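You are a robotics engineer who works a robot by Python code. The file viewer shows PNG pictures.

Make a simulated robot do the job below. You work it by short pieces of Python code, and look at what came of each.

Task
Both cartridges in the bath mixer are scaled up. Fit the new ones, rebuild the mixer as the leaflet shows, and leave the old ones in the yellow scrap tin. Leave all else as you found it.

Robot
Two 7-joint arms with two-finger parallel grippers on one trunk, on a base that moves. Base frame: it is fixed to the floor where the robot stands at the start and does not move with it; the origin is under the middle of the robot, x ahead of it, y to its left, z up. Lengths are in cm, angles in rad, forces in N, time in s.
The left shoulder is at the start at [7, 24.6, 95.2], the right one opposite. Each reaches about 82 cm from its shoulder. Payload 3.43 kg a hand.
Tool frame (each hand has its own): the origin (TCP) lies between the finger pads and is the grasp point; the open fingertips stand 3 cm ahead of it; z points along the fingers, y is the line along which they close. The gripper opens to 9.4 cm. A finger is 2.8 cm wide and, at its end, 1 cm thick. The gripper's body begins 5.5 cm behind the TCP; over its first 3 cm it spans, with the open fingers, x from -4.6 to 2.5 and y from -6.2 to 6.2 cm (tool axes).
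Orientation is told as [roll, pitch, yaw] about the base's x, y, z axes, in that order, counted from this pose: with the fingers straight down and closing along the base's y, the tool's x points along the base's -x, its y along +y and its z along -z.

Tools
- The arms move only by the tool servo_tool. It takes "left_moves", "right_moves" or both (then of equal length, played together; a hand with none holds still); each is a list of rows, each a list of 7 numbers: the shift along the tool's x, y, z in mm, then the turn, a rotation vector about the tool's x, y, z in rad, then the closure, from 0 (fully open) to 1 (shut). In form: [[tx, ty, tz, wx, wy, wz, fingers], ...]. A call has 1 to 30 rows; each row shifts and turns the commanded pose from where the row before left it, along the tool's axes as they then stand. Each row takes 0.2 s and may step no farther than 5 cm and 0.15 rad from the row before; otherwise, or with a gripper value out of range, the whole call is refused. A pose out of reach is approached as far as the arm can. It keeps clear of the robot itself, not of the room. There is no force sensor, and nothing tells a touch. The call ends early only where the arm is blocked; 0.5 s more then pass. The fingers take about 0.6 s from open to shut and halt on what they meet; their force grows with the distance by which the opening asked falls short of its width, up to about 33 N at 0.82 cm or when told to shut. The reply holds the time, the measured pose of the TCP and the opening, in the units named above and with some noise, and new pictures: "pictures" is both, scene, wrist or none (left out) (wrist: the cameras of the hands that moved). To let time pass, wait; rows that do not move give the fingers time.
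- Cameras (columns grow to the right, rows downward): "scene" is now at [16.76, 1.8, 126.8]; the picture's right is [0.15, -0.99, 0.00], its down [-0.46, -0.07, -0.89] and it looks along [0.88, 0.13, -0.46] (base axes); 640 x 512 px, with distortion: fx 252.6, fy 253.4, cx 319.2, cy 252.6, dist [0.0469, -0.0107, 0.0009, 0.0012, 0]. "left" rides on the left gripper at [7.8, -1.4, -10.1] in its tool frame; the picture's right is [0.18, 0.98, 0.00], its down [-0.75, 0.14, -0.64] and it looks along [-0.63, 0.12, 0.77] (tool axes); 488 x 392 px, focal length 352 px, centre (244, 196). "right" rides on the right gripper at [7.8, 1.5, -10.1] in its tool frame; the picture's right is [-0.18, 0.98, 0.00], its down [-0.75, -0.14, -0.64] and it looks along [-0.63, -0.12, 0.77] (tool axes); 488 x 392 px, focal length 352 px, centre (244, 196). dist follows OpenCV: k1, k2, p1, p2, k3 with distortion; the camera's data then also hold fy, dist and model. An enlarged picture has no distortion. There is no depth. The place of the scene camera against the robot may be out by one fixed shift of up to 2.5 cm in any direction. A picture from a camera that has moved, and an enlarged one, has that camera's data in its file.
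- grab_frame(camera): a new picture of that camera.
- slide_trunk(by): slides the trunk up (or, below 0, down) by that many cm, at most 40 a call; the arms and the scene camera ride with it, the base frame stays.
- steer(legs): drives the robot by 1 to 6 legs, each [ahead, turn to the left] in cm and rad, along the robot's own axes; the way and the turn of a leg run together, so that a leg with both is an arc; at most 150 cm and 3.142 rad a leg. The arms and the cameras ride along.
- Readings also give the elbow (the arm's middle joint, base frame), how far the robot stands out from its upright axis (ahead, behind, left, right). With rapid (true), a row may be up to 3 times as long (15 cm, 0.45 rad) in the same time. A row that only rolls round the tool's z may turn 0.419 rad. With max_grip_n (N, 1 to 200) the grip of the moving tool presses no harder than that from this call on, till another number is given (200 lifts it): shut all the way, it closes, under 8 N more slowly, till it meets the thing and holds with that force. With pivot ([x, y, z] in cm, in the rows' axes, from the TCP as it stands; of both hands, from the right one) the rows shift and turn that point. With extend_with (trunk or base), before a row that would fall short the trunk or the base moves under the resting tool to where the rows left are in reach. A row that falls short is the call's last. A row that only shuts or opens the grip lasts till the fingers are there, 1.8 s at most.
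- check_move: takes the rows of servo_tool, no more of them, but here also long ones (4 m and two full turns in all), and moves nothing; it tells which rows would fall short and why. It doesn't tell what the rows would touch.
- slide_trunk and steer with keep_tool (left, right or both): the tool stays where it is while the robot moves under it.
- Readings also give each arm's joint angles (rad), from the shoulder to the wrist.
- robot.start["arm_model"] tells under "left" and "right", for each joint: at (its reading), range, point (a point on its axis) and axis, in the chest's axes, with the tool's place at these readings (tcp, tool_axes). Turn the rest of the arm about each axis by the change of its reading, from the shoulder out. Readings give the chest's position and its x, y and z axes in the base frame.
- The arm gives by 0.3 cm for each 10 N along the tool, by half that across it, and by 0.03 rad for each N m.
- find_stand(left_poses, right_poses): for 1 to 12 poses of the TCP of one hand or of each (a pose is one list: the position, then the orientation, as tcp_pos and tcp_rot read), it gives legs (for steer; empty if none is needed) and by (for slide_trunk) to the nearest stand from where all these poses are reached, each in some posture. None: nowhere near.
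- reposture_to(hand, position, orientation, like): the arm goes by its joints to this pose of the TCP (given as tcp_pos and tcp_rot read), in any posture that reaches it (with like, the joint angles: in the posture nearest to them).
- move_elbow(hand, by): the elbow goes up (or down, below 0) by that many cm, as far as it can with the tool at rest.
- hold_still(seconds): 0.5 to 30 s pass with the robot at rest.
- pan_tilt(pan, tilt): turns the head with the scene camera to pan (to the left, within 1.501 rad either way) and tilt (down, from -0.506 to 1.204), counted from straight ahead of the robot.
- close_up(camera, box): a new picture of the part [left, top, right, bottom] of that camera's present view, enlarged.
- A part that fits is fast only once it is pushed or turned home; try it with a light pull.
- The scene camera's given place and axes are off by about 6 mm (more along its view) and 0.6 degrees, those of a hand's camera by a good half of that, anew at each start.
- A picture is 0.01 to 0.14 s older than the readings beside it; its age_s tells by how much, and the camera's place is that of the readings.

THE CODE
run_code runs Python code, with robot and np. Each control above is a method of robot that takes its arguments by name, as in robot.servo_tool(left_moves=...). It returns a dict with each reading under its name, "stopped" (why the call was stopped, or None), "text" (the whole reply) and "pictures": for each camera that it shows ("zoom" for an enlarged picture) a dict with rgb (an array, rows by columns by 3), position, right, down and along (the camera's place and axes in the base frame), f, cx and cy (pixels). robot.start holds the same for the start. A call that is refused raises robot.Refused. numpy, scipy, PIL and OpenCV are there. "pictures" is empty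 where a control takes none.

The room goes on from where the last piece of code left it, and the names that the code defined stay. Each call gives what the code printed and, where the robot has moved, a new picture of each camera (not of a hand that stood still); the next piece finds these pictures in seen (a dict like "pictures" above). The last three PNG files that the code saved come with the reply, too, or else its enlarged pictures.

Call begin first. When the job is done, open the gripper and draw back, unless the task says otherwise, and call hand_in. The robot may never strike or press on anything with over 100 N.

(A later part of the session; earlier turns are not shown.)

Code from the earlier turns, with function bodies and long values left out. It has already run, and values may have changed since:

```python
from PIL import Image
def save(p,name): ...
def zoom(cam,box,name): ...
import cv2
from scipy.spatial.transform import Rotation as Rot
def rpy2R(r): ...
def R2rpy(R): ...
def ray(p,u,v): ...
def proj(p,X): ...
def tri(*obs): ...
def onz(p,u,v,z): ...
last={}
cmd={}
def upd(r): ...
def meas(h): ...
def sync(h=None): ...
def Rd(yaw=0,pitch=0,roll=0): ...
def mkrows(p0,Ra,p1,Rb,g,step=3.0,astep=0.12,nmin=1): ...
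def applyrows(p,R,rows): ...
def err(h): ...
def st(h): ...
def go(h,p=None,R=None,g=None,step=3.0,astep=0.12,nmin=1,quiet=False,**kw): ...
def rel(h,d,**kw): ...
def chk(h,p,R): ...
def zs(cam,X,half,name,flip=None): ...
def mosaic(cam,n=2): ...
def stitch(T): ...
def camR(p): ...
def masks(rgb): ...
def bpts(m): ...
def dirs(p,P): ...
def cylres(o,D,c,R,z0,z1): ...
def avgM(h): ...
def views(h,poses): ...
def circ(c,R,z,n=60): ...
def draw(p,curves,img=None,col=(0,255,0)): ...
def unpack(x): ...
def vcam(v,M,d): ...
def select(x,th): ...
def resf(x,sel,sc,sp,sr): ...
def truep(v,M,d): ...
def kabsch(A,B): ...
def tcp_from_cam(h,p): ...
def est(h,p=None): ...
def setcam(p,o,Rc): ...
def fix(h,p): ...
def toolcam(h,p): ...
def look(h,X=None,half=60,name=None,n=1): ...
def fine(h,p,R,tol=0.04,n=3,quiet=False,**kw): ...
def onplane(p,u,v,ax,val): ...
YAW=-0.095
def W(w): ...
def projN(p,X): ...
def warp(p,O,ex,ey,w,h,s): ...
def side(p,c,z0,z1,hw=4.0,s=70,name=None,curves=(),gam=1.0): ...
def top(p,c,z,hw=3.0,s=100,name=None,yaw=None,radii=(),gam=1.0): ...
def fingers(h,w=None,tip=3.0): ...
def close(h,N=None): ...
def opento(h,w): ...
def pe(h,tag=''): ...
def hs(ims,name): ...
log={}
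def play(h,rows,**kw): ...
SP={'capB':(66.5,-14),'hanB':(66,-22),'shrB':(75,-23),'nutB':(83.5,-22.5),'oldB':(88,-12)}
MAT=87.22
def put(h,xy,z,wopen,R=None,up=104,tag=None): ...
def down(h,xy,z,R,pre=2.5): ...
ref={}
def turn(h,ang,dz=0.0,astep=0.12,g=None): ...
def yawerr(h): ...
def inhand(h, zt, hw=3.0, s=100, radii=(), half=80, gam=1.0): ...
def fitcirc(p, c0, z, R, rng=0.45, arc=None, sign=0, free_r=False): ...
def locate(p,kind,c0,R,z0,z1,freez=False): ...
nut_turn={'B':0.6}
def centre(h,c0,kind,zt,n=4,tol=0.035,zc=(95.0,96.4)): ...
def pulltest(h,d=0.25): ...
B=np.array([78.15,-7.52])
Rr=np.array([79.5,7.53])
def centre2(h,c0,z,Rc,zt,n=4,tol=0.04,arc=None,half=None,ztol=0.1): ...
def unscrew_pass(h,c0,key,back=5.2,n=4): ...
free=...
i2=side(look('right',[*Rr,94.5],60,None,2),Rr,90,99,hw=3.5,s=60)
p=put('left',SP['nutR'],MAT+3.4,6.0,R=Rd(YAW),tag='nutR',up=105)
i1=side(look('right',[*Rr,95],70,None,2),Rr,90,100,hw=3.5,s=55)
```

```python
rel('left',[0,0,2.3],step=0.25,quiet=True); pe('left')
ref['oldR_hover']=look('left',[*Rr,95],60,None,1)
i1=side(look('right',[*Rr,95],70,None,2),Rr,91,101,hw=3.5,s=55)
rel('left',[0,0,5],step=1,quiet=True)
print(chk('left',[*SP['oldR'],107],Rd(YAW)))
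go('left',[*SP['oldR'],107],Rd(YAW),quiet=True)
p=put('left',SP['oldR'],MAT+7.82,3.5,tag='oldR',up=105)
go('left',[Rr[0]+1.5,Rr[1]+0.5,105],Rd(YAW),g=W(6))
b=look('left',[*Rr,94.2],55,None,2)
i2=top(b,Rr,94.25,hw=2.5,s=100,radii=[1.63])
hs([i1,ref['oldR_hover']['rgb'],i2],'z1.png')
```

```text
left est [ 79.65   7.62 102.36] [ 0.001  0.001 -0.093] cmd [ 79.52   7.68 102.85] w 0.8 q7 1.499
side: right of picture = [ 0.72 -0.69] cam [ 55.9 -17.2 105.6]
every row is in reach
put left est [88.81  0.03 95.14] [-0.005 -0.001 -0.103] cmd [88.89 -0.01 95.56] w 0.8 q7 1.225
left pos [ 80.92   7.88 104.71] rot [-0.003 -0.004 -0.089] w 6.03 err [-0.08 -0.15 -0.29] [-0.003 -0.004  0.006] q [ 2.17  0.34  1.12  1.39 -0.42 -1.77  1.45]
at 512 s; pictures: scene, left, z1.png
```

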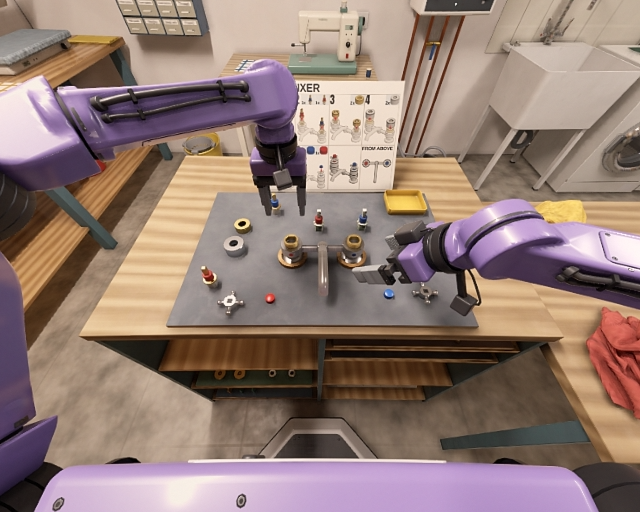

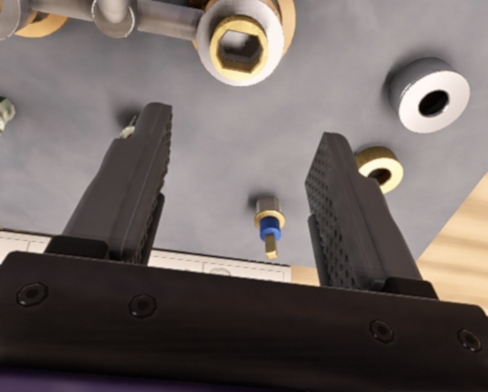

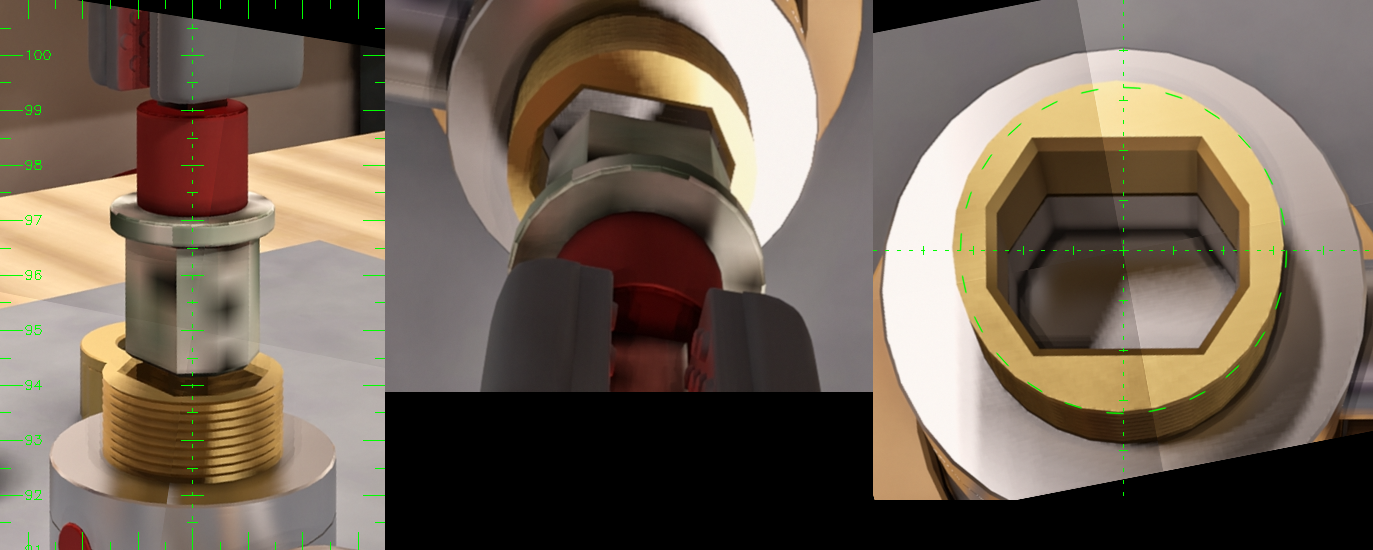

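```python
NR=np.array([73.9,26.0])
go('left',[*NR,105],Rd(YAW),g=W(4.0),quiet=True)
go('left',[NR[0]-1,NR[1],100],Rd(YAW))
b=look('left',[*NR,91],65,None,2)
c=locate(b,'red',NR,1.0,89.97,91.8); print(c); NR=c
i1=top(b,NR,94.22,hw=1.5,s=150); i2=top(b,NR,MAT+0.1,hw=2,s=112,radii=[1.22],gam=0.7)
hs([cv2.resize(b['rgb'],(560,450),interpolation=cv2.INTER_AREA),i1,i2],'z1.png')
```

```text
left pos [72.54 26.01 99.39] rot [-0.003 -0.001 -0.085] w 3.98 err [-0.36  0.01 -0.61] [-0.003 -0.001  0.01 ] q [ 2.34  1.03  0.96  2.05 -0.66 -1.77  1.44]
[74.273 26.187]
at 515 s; pictures: scene, left, z1.png
```

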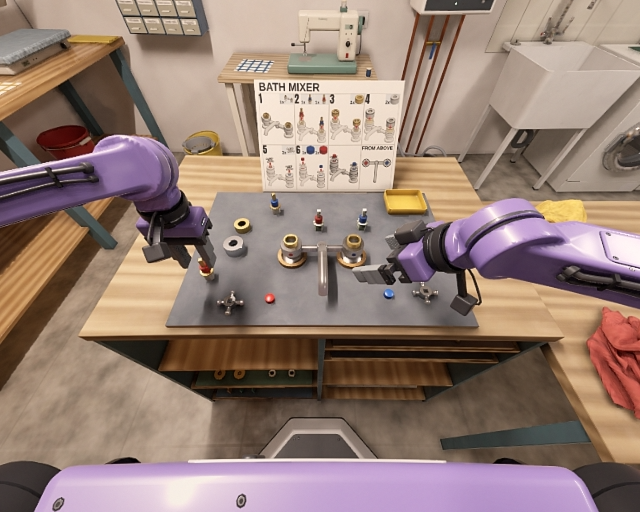

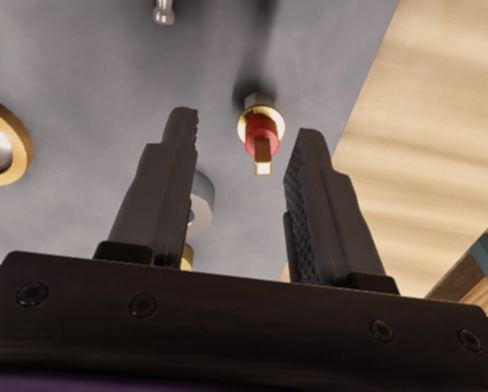

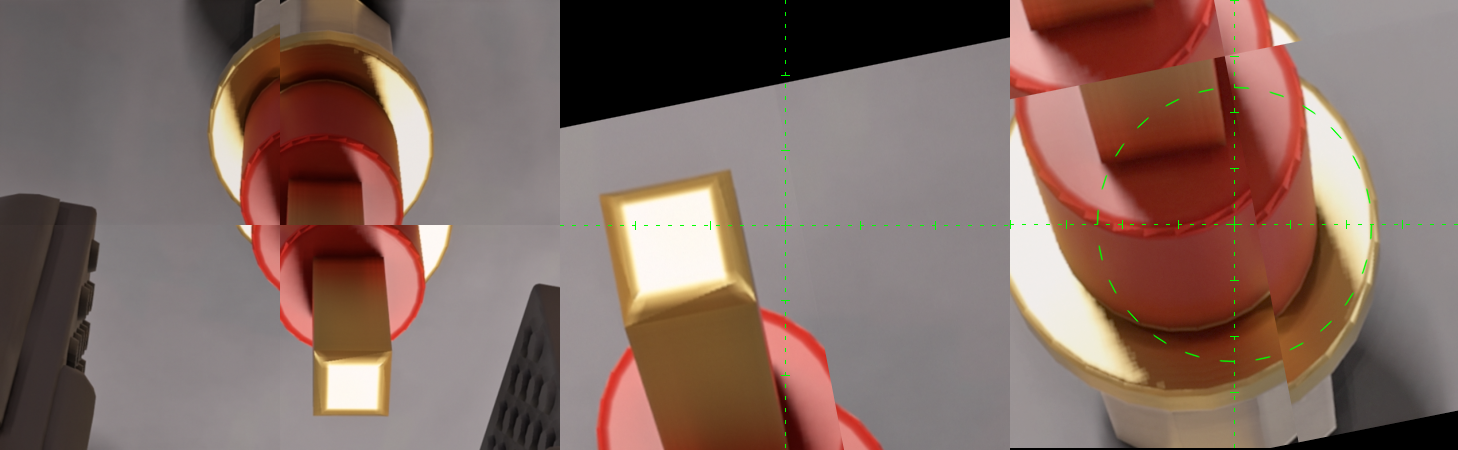

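```python
def wait(s=0.5): upd(robot.hold_still(seconds=s))
print(last['left_tcp_pos']); wait(1); print(last['left_tcp_pos'],last['left_tcp_rot']); 
b=look('left',[*NR,91],65,None,2)
c=locate(b,'red',NR,1.0,89.97,91.8); print(c); NR=c
i1=top(b,NR,94.22,hw=1.5,s=150); i2=top(b,NR,MAT+0.1,hw=2,s=112,radii=[1.22],gam=0.7)
hs([cv2.resize(b['rgb'],(560,450),interpolation=cv2.INTER_AREA),i1,i2],'z1.png')
```

```text
[72.54, 26.01, 99.39]
[72.54, 26.03, 99.38] [-0.003, -0.001, -0.085]
[74.273 26.187]
at 516 s; pictures: scene, z1.png
```

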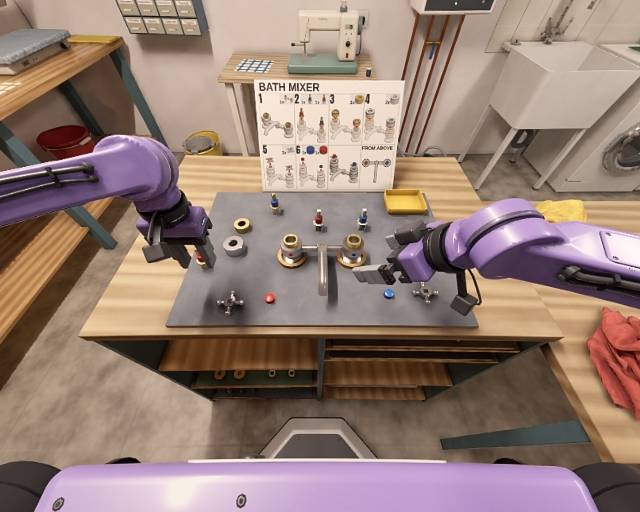

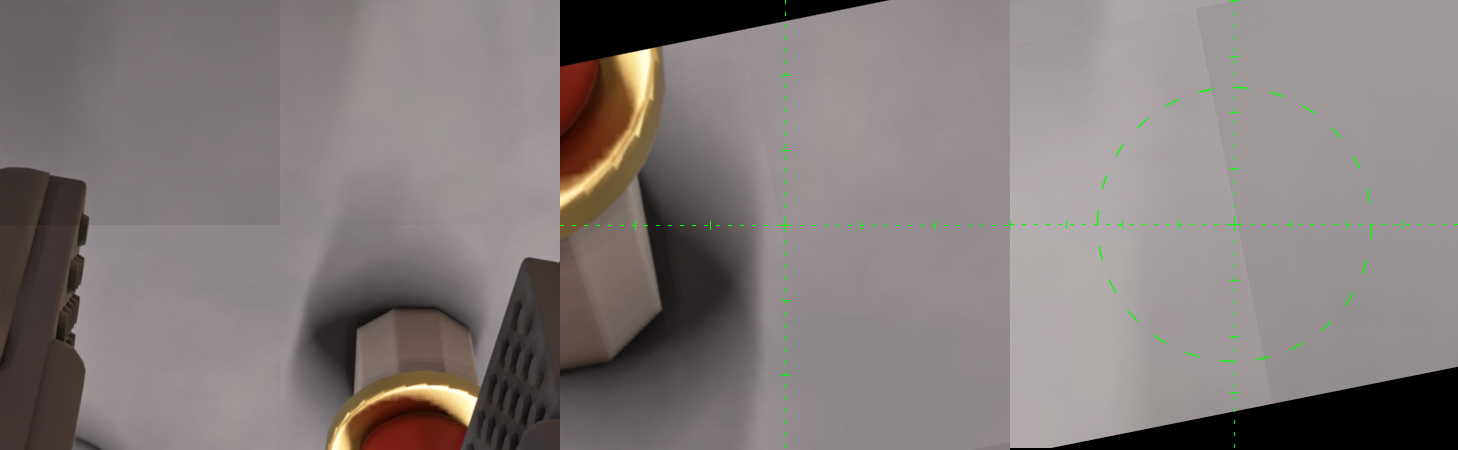

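```python
rel('left',[0,0,5],quiet=True)
for k in range(3):
    wait(1)
    p=look('left',None)
    m=masks(p['rgb'])['red']; m[480:]=0
    n,lab,stt,cen=cv2.connectedComponentsWithStats(m.astype(np.uint8))
    print([(onz(p,*cen[i],91).round(2),stt[i,4]) for i in range(1,n) if stt[i,4]>150])
zoom('scene',[170,190,330,318],'z1.png');
```

```text
[(array([78.72, 28.72, 91.  ]), np.int32(1603))]
[(array([78.72, 28.71, 91.  ]), np.int32(1611))]
[(array([78.72, 28.72, 91.  ]), np.int32(1604))]
at 520 s; pictures: scene, left, z1.png
```

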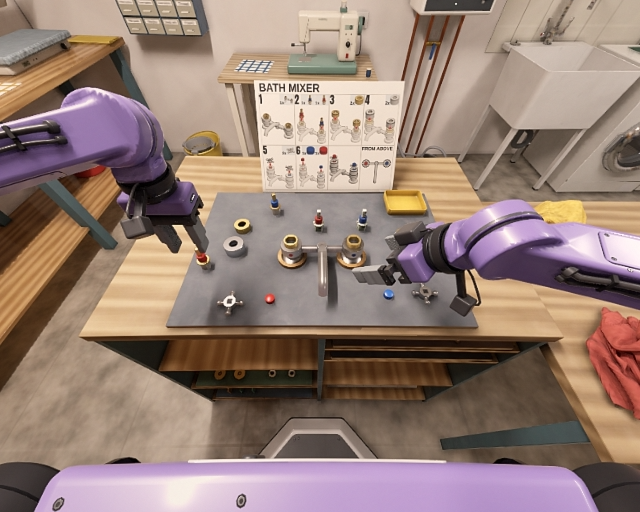

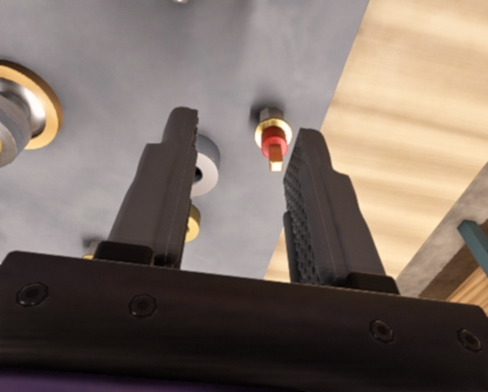

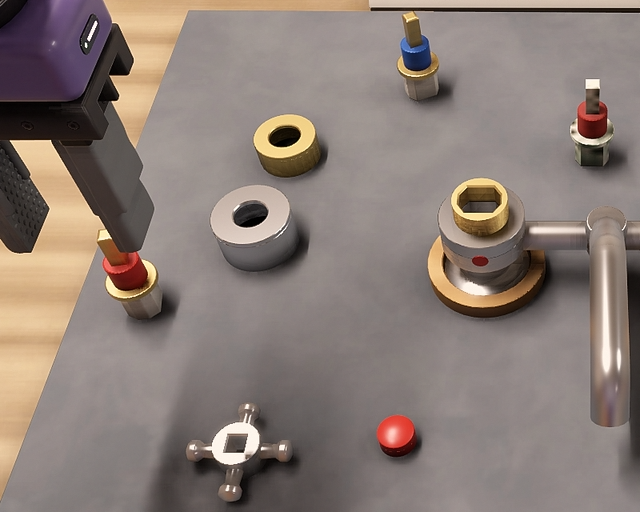

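```python
NR=np.array([78.7,28.7])
go('left',[NR[0]-0.5,NR[1],101],Rd(YAW)); wait(1.5)
b=look('left',[*NR,91],65,None,2)
c=locate(b,'red',NR,1.0,89.97,91.8); print(c); NR=c
i1=top(b,NR,94.22,hw=1.5,s=150); i2=top(b,NR,MAT+0.1,hw=2,s=112,radii=[1.22],gam=0.7)
hs([cv2.resize(b['rgb'],(560,450),interpolation=cv2.INTER_AREA),i1,i2],'z1.png')
```

```text
left pos [ 77.99  28.68 100.47] rot [-0.004 -0.001 -0.085] w 3.98 err [-0.21 -0.02 -0.53] [-0.004 -0.001  0.01 ] q [ 2.28  0.99  0.98  1.83 -0.64 -1.82  1.3 ]
[79.046 28.791]
at 523 s; pictures: scene, left, z1.png
```

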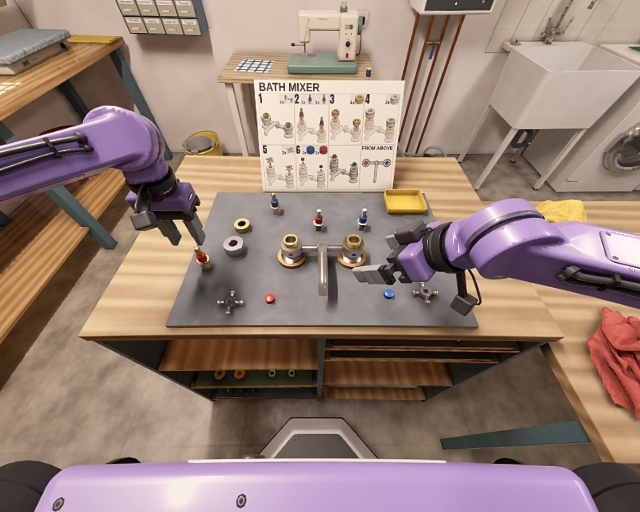

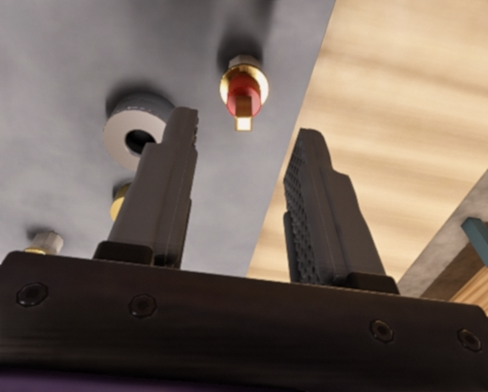

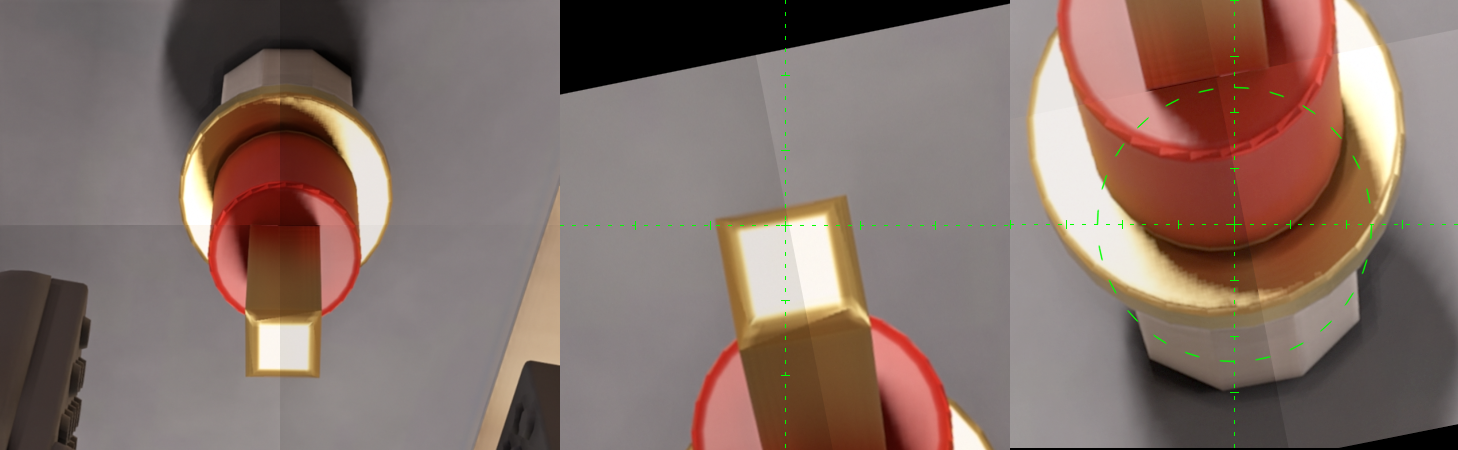

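```python
def fitpoly(p,c0,z,V,th0,rng=0.5,trng=0.3,tstep=0.01,wts=None):
    s=100; hw=np.abs(V).max()*1.45+rng+0.3; w=int(2*hw*s)
    img=warp(p,np.array([c0[0],c0[1],z]),np.array([1.,0,0]),np.array([0,1.,0]),w,w,s).astype(np.float32)
    img=cv2.GaussianBlur(np.log(img+15),(0,0),1.5)
    gx=cv2.Sobel(img,cv2.CV_32F,1,0,ksize=3); gy=cv2.Sobel(img,cv2.CV_32F,0,1,ksize=3)
    P=[];N=[]
    for a,b in zip(V,np.roll(V,-1,0)):
        L=np.linalg.norm(b-a); 
        for t in np.linspace(0.08,0.92,max(3,int(L*14))): P.append(a+t*(b-a)); N.append([(b-a)[1]/L,-(b-a)[0]/L])
    P=np.array(P);N=np.array(N); best=None
    def run(ths,k,cen):
        best=None
        DX,DY=[a.ravel() for a in np.meshgrid(k+cen[0],k+cen[1])]
        for th in ths:
            Rm=np.array([[np.cos(th),-np.sin(th)],[np.sin(th),np.cos(th)]]); Q=P@Rm.T; n=(N@Rm.T).astype(np.float32)
            X=(w/2-0.5+s*(DX[:,None]+Q[:,0])).astype(np.float32); Y=(w/2-0.5+s*(DY[:,None]+Q[:,1])).astype(np.float32)
            g=cv2.remap(gx,X,Y,cv2.INTER_LINEAR)*n[None,:,0,None]+cv2.remap(gy,X,Y,cv2.INTER_LINEAR)*n[None,:,1,None]
            sc=np.sqrt(np.minimum(np.linalg.norm(g,axis=2),1.5)).mean(1); i=sc.argmax()
            if best is None or sc[i]>best[0]: best=(sc[i],np.array([DX[i],DY[i]]),th)
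        return best
    b=run(th0+np.arange(-trng,trng+1e-6,0.02),np.arange(-rng,rng+1e-6,0.02),(0,0))
    b=run(b[2]+np.arange(-0.03,0.031,0.003),np.arange(-0.04,0.041,0.005),b[1])
    return np.array(c0[:2])+b[1],float(b[2]),float(b[0])
def sq(a): return np.array([[-1,-1],[1,-1],[1,1],[-1,1.]])*a/2
def polyc(c,z,V,th):
    Rm=np.array([[np.cos(th),-np.sin(th)],[np.sin(th),np.cos(th)]]); Q=np.vstack([V,V[:1]])@Rm.T+c
    return np.c_[Q,np.full(len(Q),z)]
ZST=MAT+6.9
c,th,sc=fitpoly(b,NR,ZST,sq(0.89),0.08); print(c,th,sc); NR=c; thR=th
i0=cv2.resize(draw(b,[polyc(c,ZST,sq(.89),th)]),(560,450),interpolation=cv2.INTER_AREA)
RG=Rd(thR-np.pi/2)
go('left',[*NR,101],RG,g=W(3.0),quiet=True)
fine('left',[*NR,98.2],RG,n=1)
b=look('left',[*NR,92.5],65,None,2); t,R=b['tcp']
c,th,sc=fitpoly(b,NR,ZST,sq(0.89),thR); print(c,th,sc,c-t[:2])
hs([i0,cv2.resize(draw(b,[polyc(c,ZST,sq(.89),th)]),(560,450),interpolation=cv2.INTER_AREA)],'z1.png')
```

```text
[78.776 28.776] 0.0850000000000003 0.9211683869361877
left at [78.81 28.73 98.14] [-0.001 -0.    -1.487] resid [-0.03  0.05  0.06] [ 0.001 -0.001  0.001] it 1 w 2.99 q7 -0.037
[78.651 28.836] 0.08500000000000058 0.8078312873840332 [-0.156  0.106]
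at 527 s; pictures: scene, left, z1.png
```

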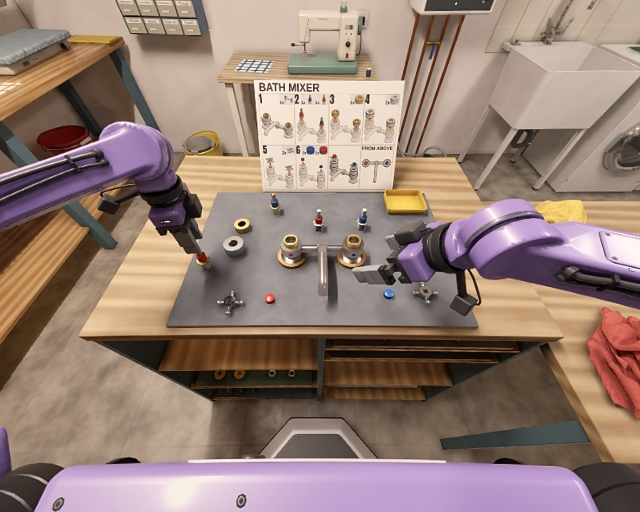

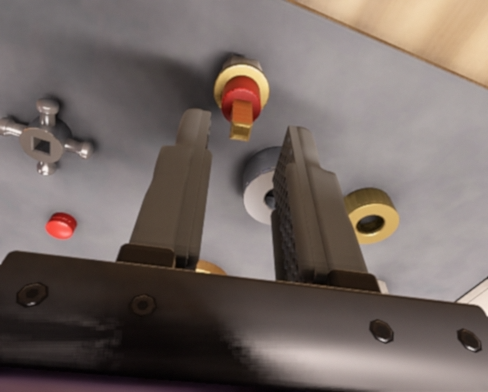

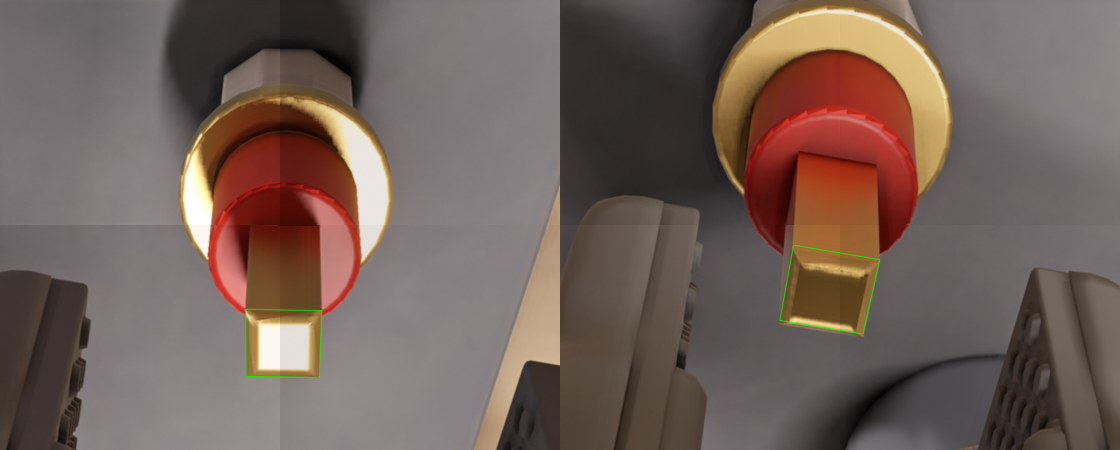

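```python
def centreF(h,finder,zt,n=3,tol=0.04,ztol=0.1,yaw=None):
    for k in range(n+1):
        c,t,R,img=finder(); e=np.r_[c-t[:2],zt-t[2]]
        if (np.abs(e[:2]).max()<tol and abs(e[2])<ztol) or k==n or np.abs(e).max()>0.8: break
        w=0.7*np.cross(R[:,2],[0,0,-1])
        if yaw is not None: w[2]+=0.7*((yaw-R2rpy(R)[2]+np.pi)%(2*np.pi)-np.pi)
        go(h,cmd[h][0]+e*(1 if k==0 else 0.7),Rot.from_rotvec(w).as_matrix()@cmd[h][1],nmin=2,quiet=True)
    print('centre',h,'tcp',t.round(2),R2rpy(R).round(3),'axis',c.round(2),'off',e.round(2),'it',k)
    centreF.img=img
    return c
def f_stem(h,c0,z,th):
    def f():
        p=look(h,[*c0,z-0.5],70,None,1); t,R=p['tcp']
        c,th1,sc=fitpoly(p,c0,z,sq(0.89),th,trng=0.1); f.th=th1
        return c,t,R,draw(p,[polyc(c,z,sq(.89),th1)])
    return f
rel('left',[*(c-t[:2]),0],quiet=True)
t,_=est('left'); rel('left',[0,0,95.05-t[2]],step=0.7,quiet=True)
NR=centreF('left',f_stem('left',c,ZST,thR),95.05,yaw=thR-np.pi/2)
i0=centreF.img
close('left',25); log['newR']=pe('left')
rel('left',[0,0,1],step=0.3,quiet=True); rel('left',[0,0,10],quiet=True); pe('left')
go('left',[*Rr,106],Rd(YAW))
i1=side(look('right',[*Rr,97],100,None,2),Rr,92,104,hw=3.5,s=55,curves=fingers('left'))
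hs([i0,i1],'z1.png')
```

```text
centre left tcp [78.68 28.7  95.02] [ 0.007 -0.001 -1.487] axis [78.72 28.79] off [0.04 0.08 0.03] it 3
left closed w 0.8
 left est [78.63 28.75 94.93] [ 0.007 -0.001 -1.492] cmd [78.82 28.76 95.44] w 0.8 q7 -0.072
 left est [ 78.59  28.69 105.98] [ 0.007 -0.002 -1.493] cmd [ 78.82  28.76 106.44] w 0.8 q7 0.042
left pos [ 79.55   7.46 105.45] rot [ 0.    -0.001 -0.083] w 0.8 err [ 0.05 -0.07 -0.55] [-0.    -0.001  0.012] q [ 2.29  0.3   1.01  1.44 -0.33 -1.7   1.42]
side: right of picture = [ 0.72 -0.69] cam [ 56.  -17.2 105.6]
at 538 s; pictures: scene, left, z1.png
```

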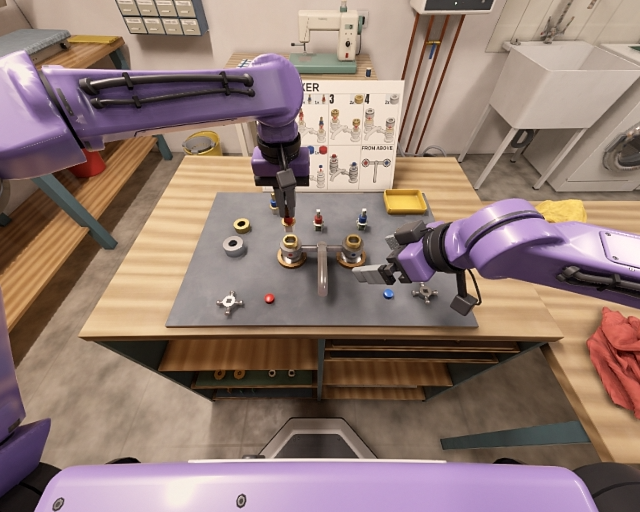

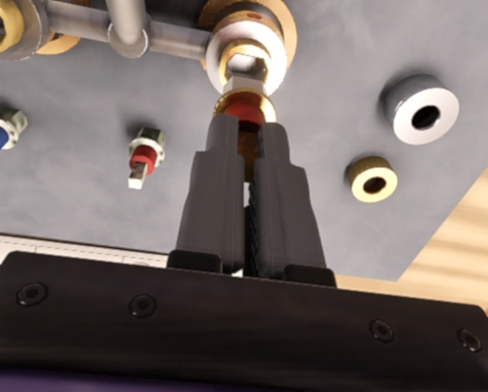

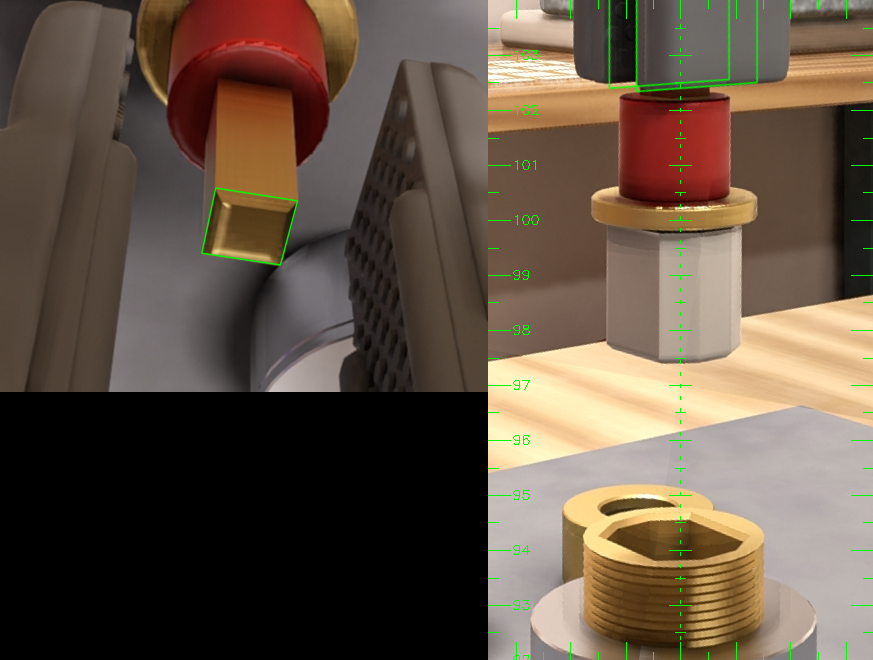

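```python
Rr=np.array([79.58,7.6])
fine('left',[*Rr,103.3],Rd(YAW),n=1,step=1)
t,_=est('left'); rel('left',[0,0,102.38-t[2]],step=0.3,quiet=True); pe('left')
def both(h,o,c,z0,z1,zt,hw=2.2,s=110,radii=(),half=55,gam=1.0):
    a=look(o,[*c,(z0+z1)/2],38,None,1); i1=side(a,c,z0,z1,hw=hw,s=s,gam=gam)
    b=look(h,[*c,zt+0.5],half,None,1); i2=top(b,c,zt,hw=hw,s=s,radii=radii,yaw=R2rpy(b['tcp'][1])[2],gam=gam)
    return [i1,i2]
ims=both('left','right',Rr,92.8,97.6,94.25,radii=[1.63])
ims.append(top(ref['oldR_hover'],Rr,94.25,hw=2.2,s=110,radii=[1.63]))
hs(ims,'z1.png')
```

```text
left at [ 79.51   7.58 103.26] [ 0.001 -0.002 -0.094] resid [0.07 0.02 0.04] [-0.001  0.002 -0.001] it 1 w 0.8 q7 1.405
 left est [ 79.49   7.56 102.5 ] [ 0.001 -0.002 -0.094] cmd [ 79.58   7.7  102.8 ] w 0.8 q7 1.4
side: right of picture = [ 0.72 -0.69] cam [ 56.  -17.2 105.5]
at 541 s; pictures: scene, left, z1.png
```

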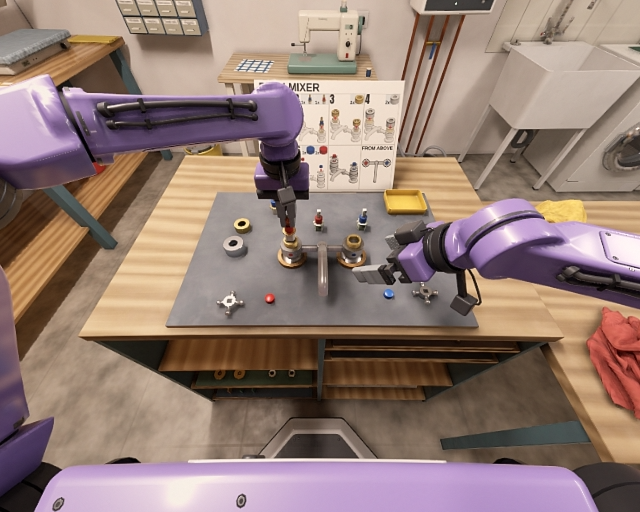

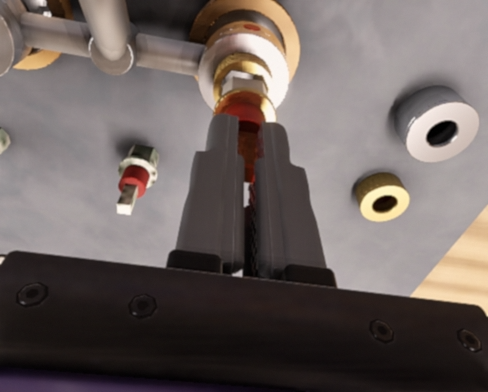

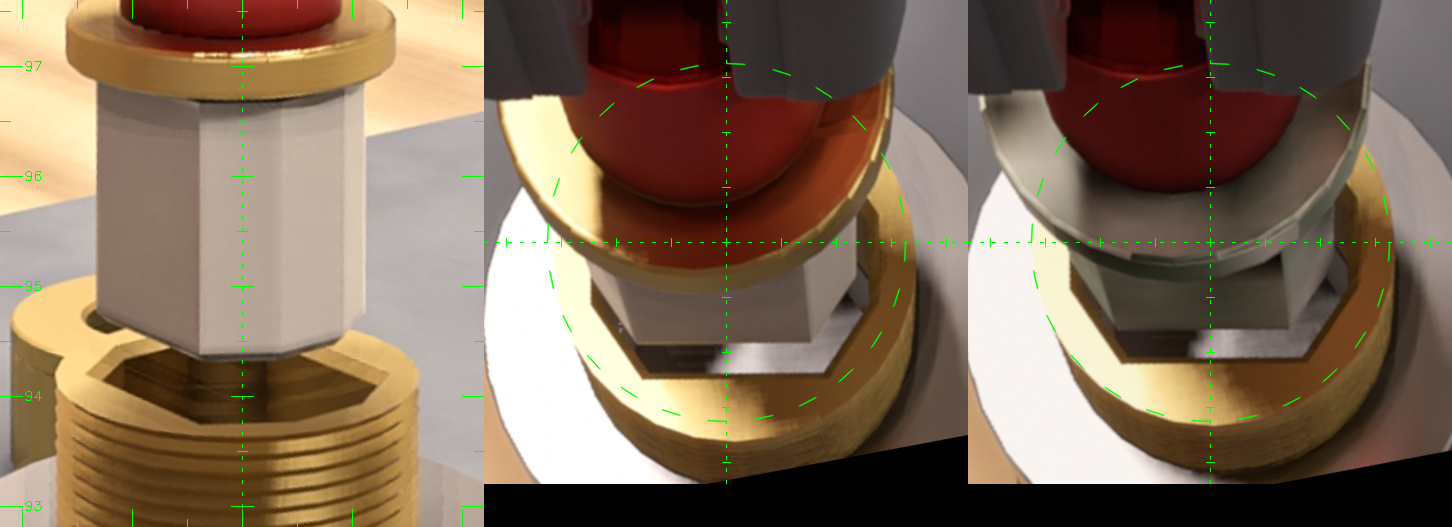

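```python
def descend(h,dz,step=0.2,maxlag=0.22,sub=0.1,verbose=True):
    t0,_=est(h); c0=cmd[h][0][2]; n=int(np.ceil(dz/step-1e-9)); out=[]
    for k in range(n):
        rel(h,[0,0,-dz/n],step=sub,quiet=True); t,_=est(h); lag=(t[2]-t0[2])-(cmd[h][0][2]-c0)
        out.append('%.2f(%.2f)'%(t[2],lag))
        if lag>maxlag: print('descend: held up',' '.join(out)); return False
    if verbose: print('descend ok',' '.join(out))
    return True
rel('left',[0.02,-0.05,0],nmin=2,quiet=True)
ok=descend('left',1.0)
if ok: ok=descend('left',1.7,step=0.3)
pe('left')
hs(both('left','right',Rr,92.8,97.6,94.25,radii=[1.63]),'z1.png')
```

```text
descend ok 102.13(-0.18) 101.92(-0.18) 101.87(-0.04) 101.66(-0.05) 101.35(-0.16)
descend: held up 101.09(0.02) 101.05(0.27)
 left est [ 79.66   7.43 101.05] [ 0.    -0.003 -0.095] cmd [ 79.6    7.65 101.24] w 0.8 q7 1.391
side: right of picture = [ 0.72 -0.69] cam [ 56.  -17.2 105.6]
at 546 s; pictures: scene, left, z1.png
```

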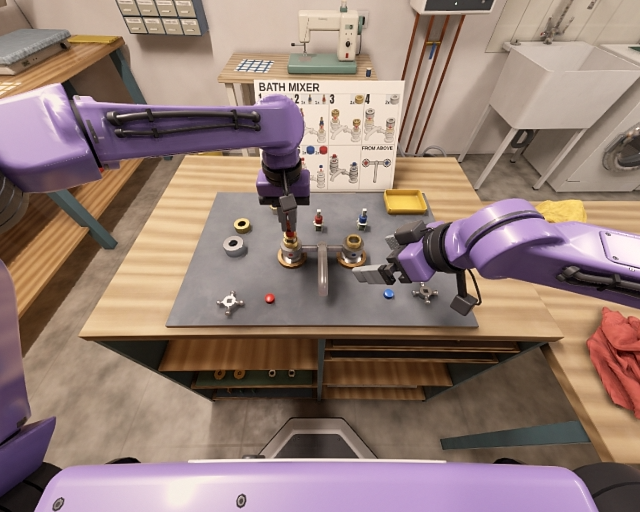

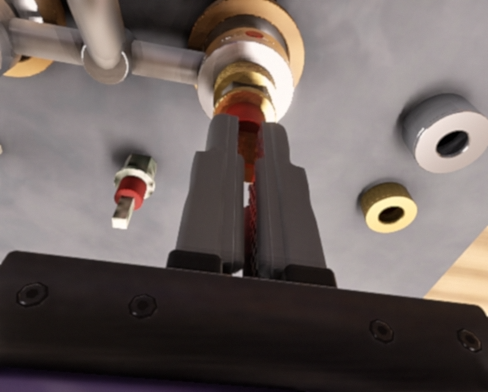

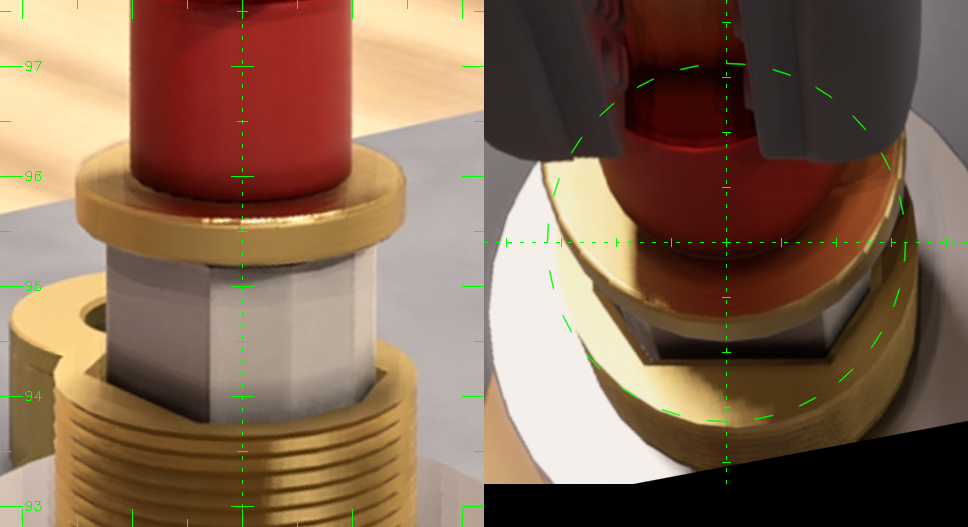

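```python
ok=descend('left',1.4,step=0.2,maxlag=0.35)
pe('left')
ims=both('left','right',Rr,92.8,97.6,94.25,radii=[1.63])
ims.append(side(ref['cartR'],Rr,92.8,97.6,hw=2.2,s=110))
hs(ims,'z1.png')
```

```text
descend ok 100.68(-0.17) 100.53(-0.12) 100.27(-0.18) 99.96(-0.29) 99.94(-0.11) 99.69(-0.16) 99.62(-0.03)
 left est [79.59  7.54 99.62] [-0.006 -0.003 -0.095] cmd [79.6   7.65 99.84] w 0.8 q7 1.391
side: right of picture = [ 0.72 -0.69] cam [ 55.9 -17.2 105.6]
side: right of picture = [ 0.72 -0.69] cam [ 55.9 -17.2 105.5]
at 551 s; pictures: scene, left, z1.png
```

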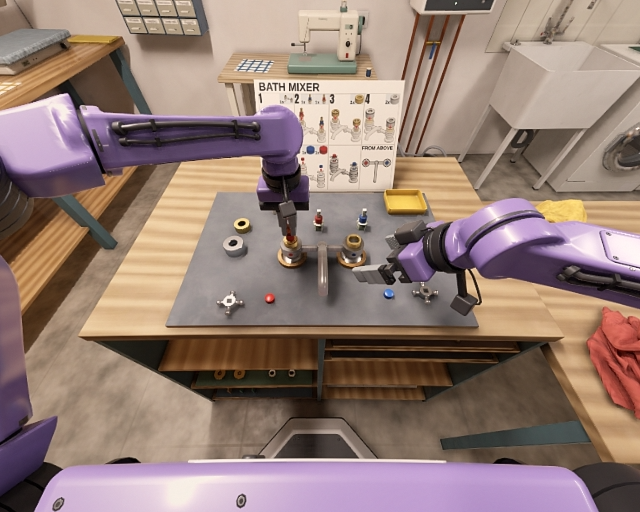

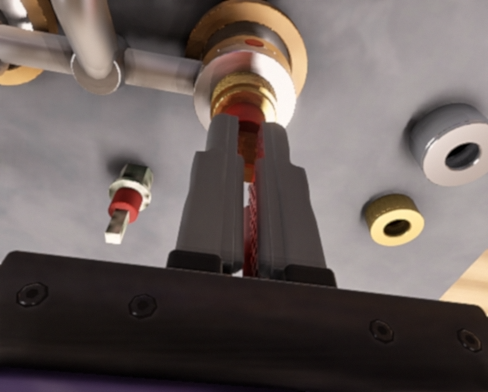

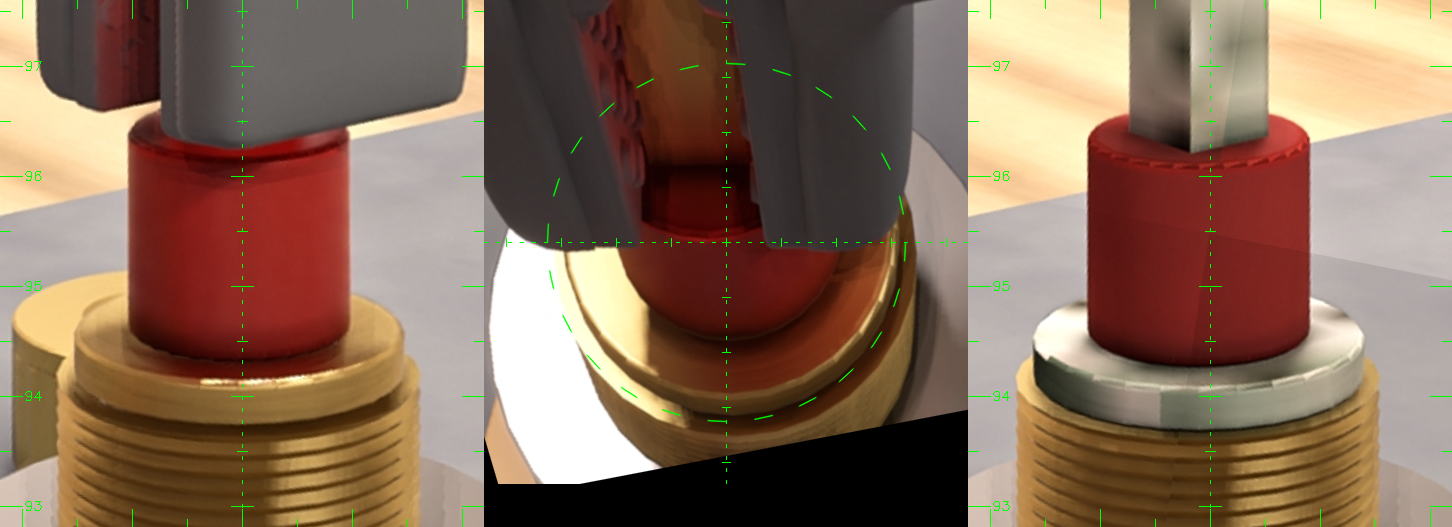

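```python
ok=descend('left',0.3,step=0.1,maxlag=0.5)
rel('left',[0,0,0.2],step=0.1,quiet=True)
opento('left',3.5); rel('left',[0,0,3],step=1,quiet=True); rel('left',[0,0,3],quiet=True)
a=look('right',[*Rr,95.5],45,None,1)
hs([side(a,Rr,92,99.3,hw=2.8,s=90),side(ref['cartR'],Rr,92,99.3,hw=2.8,s=90)],'z1.png')
NB=np.array([96.5,11.8])
b=look('left',[*NB,91],45,'z2.png',1)
c,th,sc=fitpoly(b,NB,ZST,sq(0.89),0.0,rng=1.2,trng=0.78); print(c,th,sc)
Image.fromarray(draw(b,[polyc(c,ZST,sq(.89),th)])).save('z2.png')
```

```text
descend ok 99.62(0.09) 99.62(0.20) 99.59(0.26)
side: right of picture = [ 0.72 -0.69] cam [ 56.  -17.2 105.6]
side: right of picture = [ 0.72 -0.69] cam [ 55.9 -17.2 105.5]
[96.43  11.915] 0.24600000000000088 0.7115163803100586
at 556 s; pictures: scene, left, z1.png, z2.png
```

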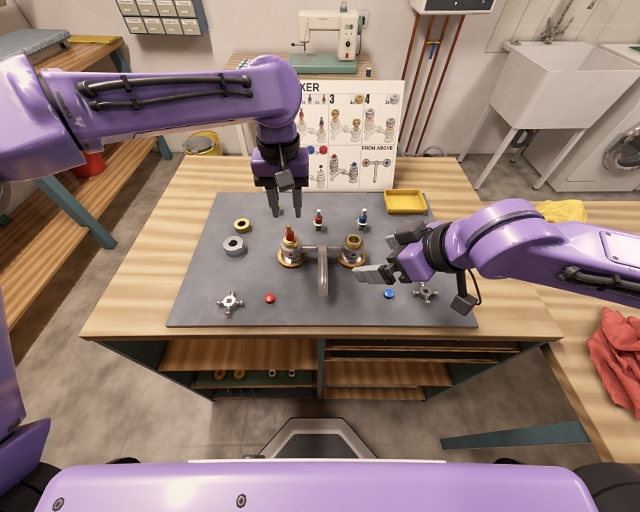

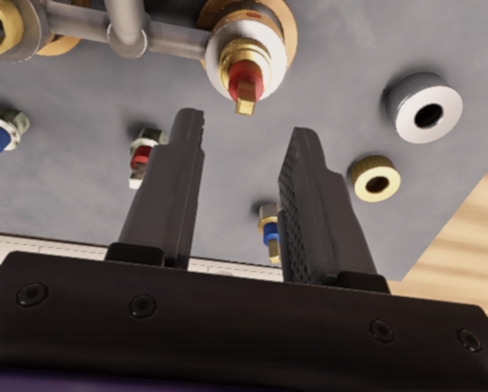

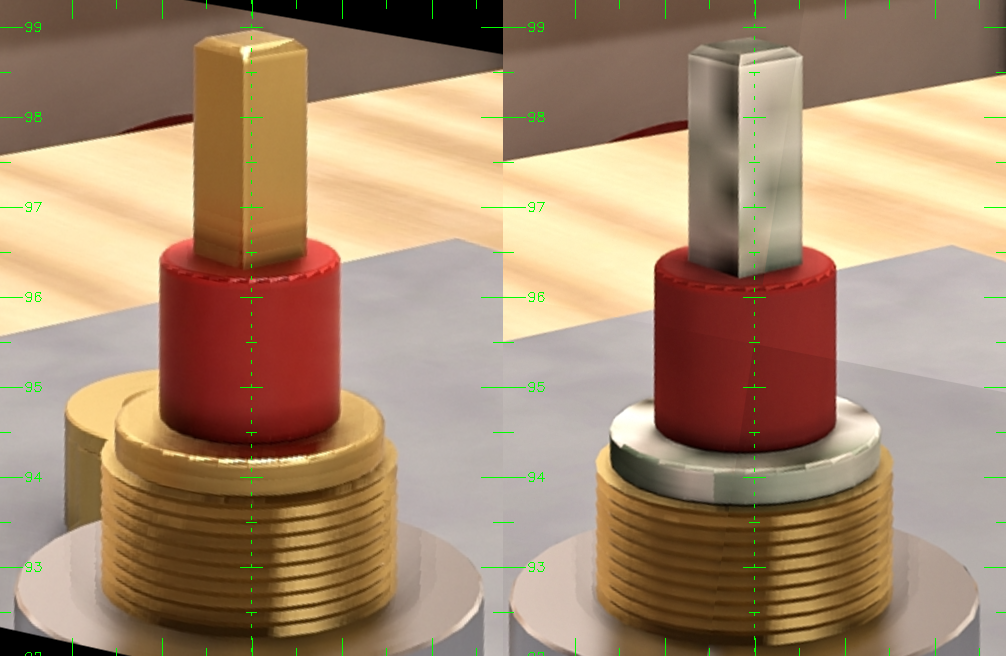

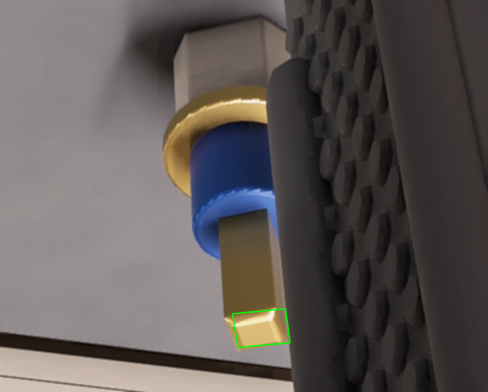

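```python
NB=np.array([96.4,11.9])
for z,pi in [(99.5,0),(95,0),(99.5,-0.15),(95,-0.15)]:
    print(z,pi,chk('left',[*NB,z],Rd(0.28,pi)))
print(chk('left',[*B,99.6],Rd(YAW)))
```

```text
99.5 0 left hand would fall short: row 4 (row 4: the arm is stretched; short by 1.1 cm and 0.017 rad; no clear posture reaches the last pose from here; it does with the base 10.0 cm ahead and 0.0 to the left; it does with the tool turned by [0.157, -0.506, 0.0] rad about the base axes; with extend_with the robot looks for a place from which the rows are in reach)
95 0 left hand would fall short: row 5 (row 5: the arm is stretched; short by 0.8 cm and 0.017 rad; no clear posture reaches the last pose from here; it does with the base 10.0 cm ahead and 0.0 to the left; it does with the tool turned by [-0.122, -0.227, 0.0] rad about the base axes; with extend_with the robot looks for a place from which the rows are in reach)
99.5 -0.15 every row is in reach
95 -0.15 every row is in reach
every row is in reach
at 556 s; pictures: scene
```

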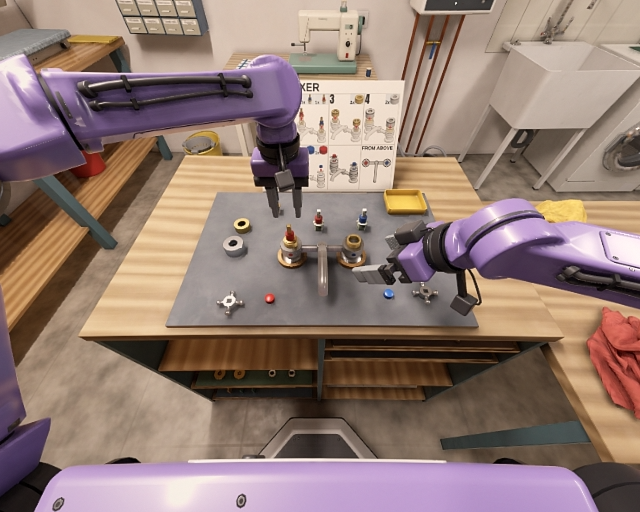

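```python
def centreG(h,finder,zt,Rg,off=(0,0),n=3,tol=0.04,ztol=0.1):
    for k in range(n+1):
        c,t,R,img=finder(); e=np.r_[c+np.array(off)-t[:2],zt-t[2]]
        if (np.abs(e[:2]).max()<tol and abs(e[2])<ztol) or k==n or np.abs(e).max()>0.8: break
        w=0.7*Rot.from_matrix(Rg@R.T).as_rotvec()
        go(h,cmd[h][0]+e*(1 if k==0 else 0.7),Rot.from_rotvec(w).as_matrix()@cmd[h][1],nmin=2,quiet=True)
    print('centre',h,'tcp',t.round(2),R2rpy(R).round(3),'axis',c.round(2),'off',e.round(2),'it',k)
    centreG.img=img; centreG.e=e
    return c
PI=-0.2
go('left',[93,11.5,105],Rd(0.28,PI),g=W(3.2),quiet=True)
go('left',[95,11.6,100],Rd(0.28,PI)); wait(2)
b=look('left',[*NB,91.5],65,None,2)
c,th,sc=fitpoly(b,NB,ZST,sq(0.89),0.28,rng=0.8,trng=0.3); print(c,th,sc)
hs([cv2.resize(draw(b,[polyc(c,ZST,sq(.89),th)]),(560,450),interpolation=cv2.INTER_AREA),top(b,c,MAT+0.1,hw=2,s=112,radii=[1.22],gam=0.7,yaw=th)],'z1.png')
```

```text
left pos [94.79 11.56 99.63] rot [-0.003 -0.2    0.289] w 3.21 err [-0.21 -0.04 -0.37] [-0.003 -0.001  0.008] q [ 2.02  0.12  0.87  0.87 -0.52 -1.56  1.41]
[96.625 11.905] 0.3830000000000004 0.8699581027030945
at 560 s; pictures: scene, left, z1.png
```

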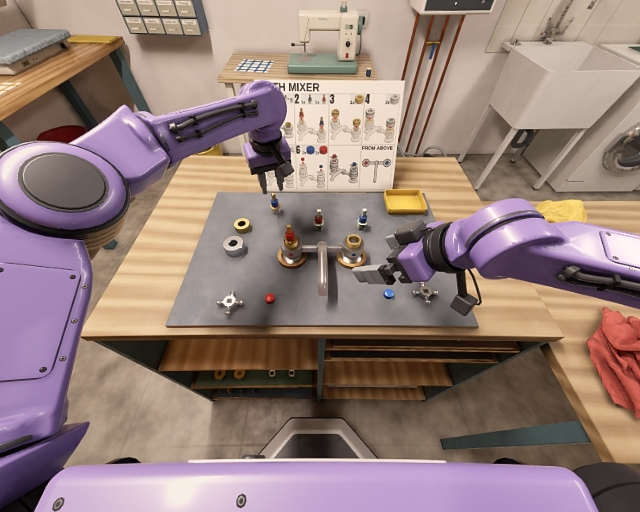

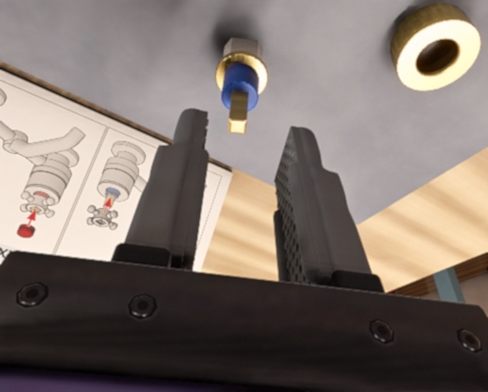

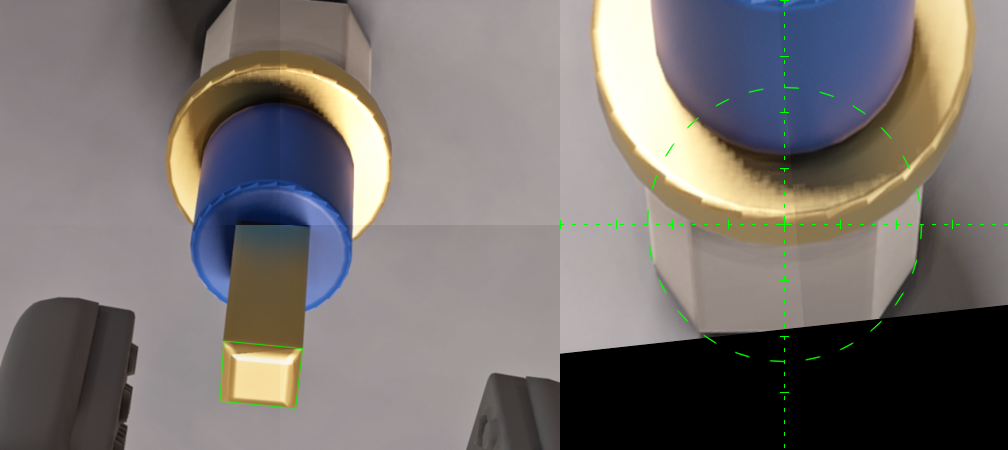

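```python
NB=c; thB=th; RG=Rd(thB,PI); off=-0.4*np.array([np.cos(thB),np.sin(thB)])
print(chk('left',[*(NB+off),95.15],RG))
fine('left',[*(NB+off),98.5],RG,n=1)
t,_=est('left'); rel('left',[0,0,95.2-t[2]],step=0.7,quiet=True)
f=f_stem('left',NB,ZST,thB)
NB=centreG('left',f,95.2,RG,off); print(f.th)
i0=centreG.img
close('left',25); log['newB']=pe('left')
rel('left',[0,0,1],step=0.3,quiet=True); rel('left',[-2,0,6],quiet=True); rel('left',[-4,-1,7],quiet=True); pe('left')
OBS_R2=([66.5,-21,100],Rd(0.86,-0.68)); print(chk('right',*OBS_R2)); go('right',*OBS_R2)
hs([i0],'z1.png')
```

```text
every row is in reach
left at [96.36 11.6  98.52] [ 0.003 -0.201  0.384] resid [-0.11  0.16 -0.02] [-0.003  0.    -0.001] it 1 w 3.21 q7 1.463
centre left tcp [96.25 11.77 95.29] [-0.004 -0.198  0.377] axis [96.66 11.89] off [ 0.04 -0.03 -0.09] it 1
0.3890000000000004
left closed w 0.83
 left est [96.29 11.75 95.27] [-0.003 -0.198  0.377] cmd [96.21 11.66 95.59] w 0.83 q7 1.438
 left est [ 90.22  10.48 109.33] [-0.004 -0.2    0.377] cmd [ 90.21  10.66 109.59] w 0.83 q7 1.635
every row is in reach
right pos [ 66.31 -21.42  99.99] rot [ 0.004 -0.681  0.855] w 9.38 err [-0.19 -0.42 -0.01] [ 0.003  0.002 -0.002] q [ 2.31  1.61  1.    2.35 -0.98 -1.23  0.1 ]
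at 570 s; pictures: scene, right, left, z1.png
```

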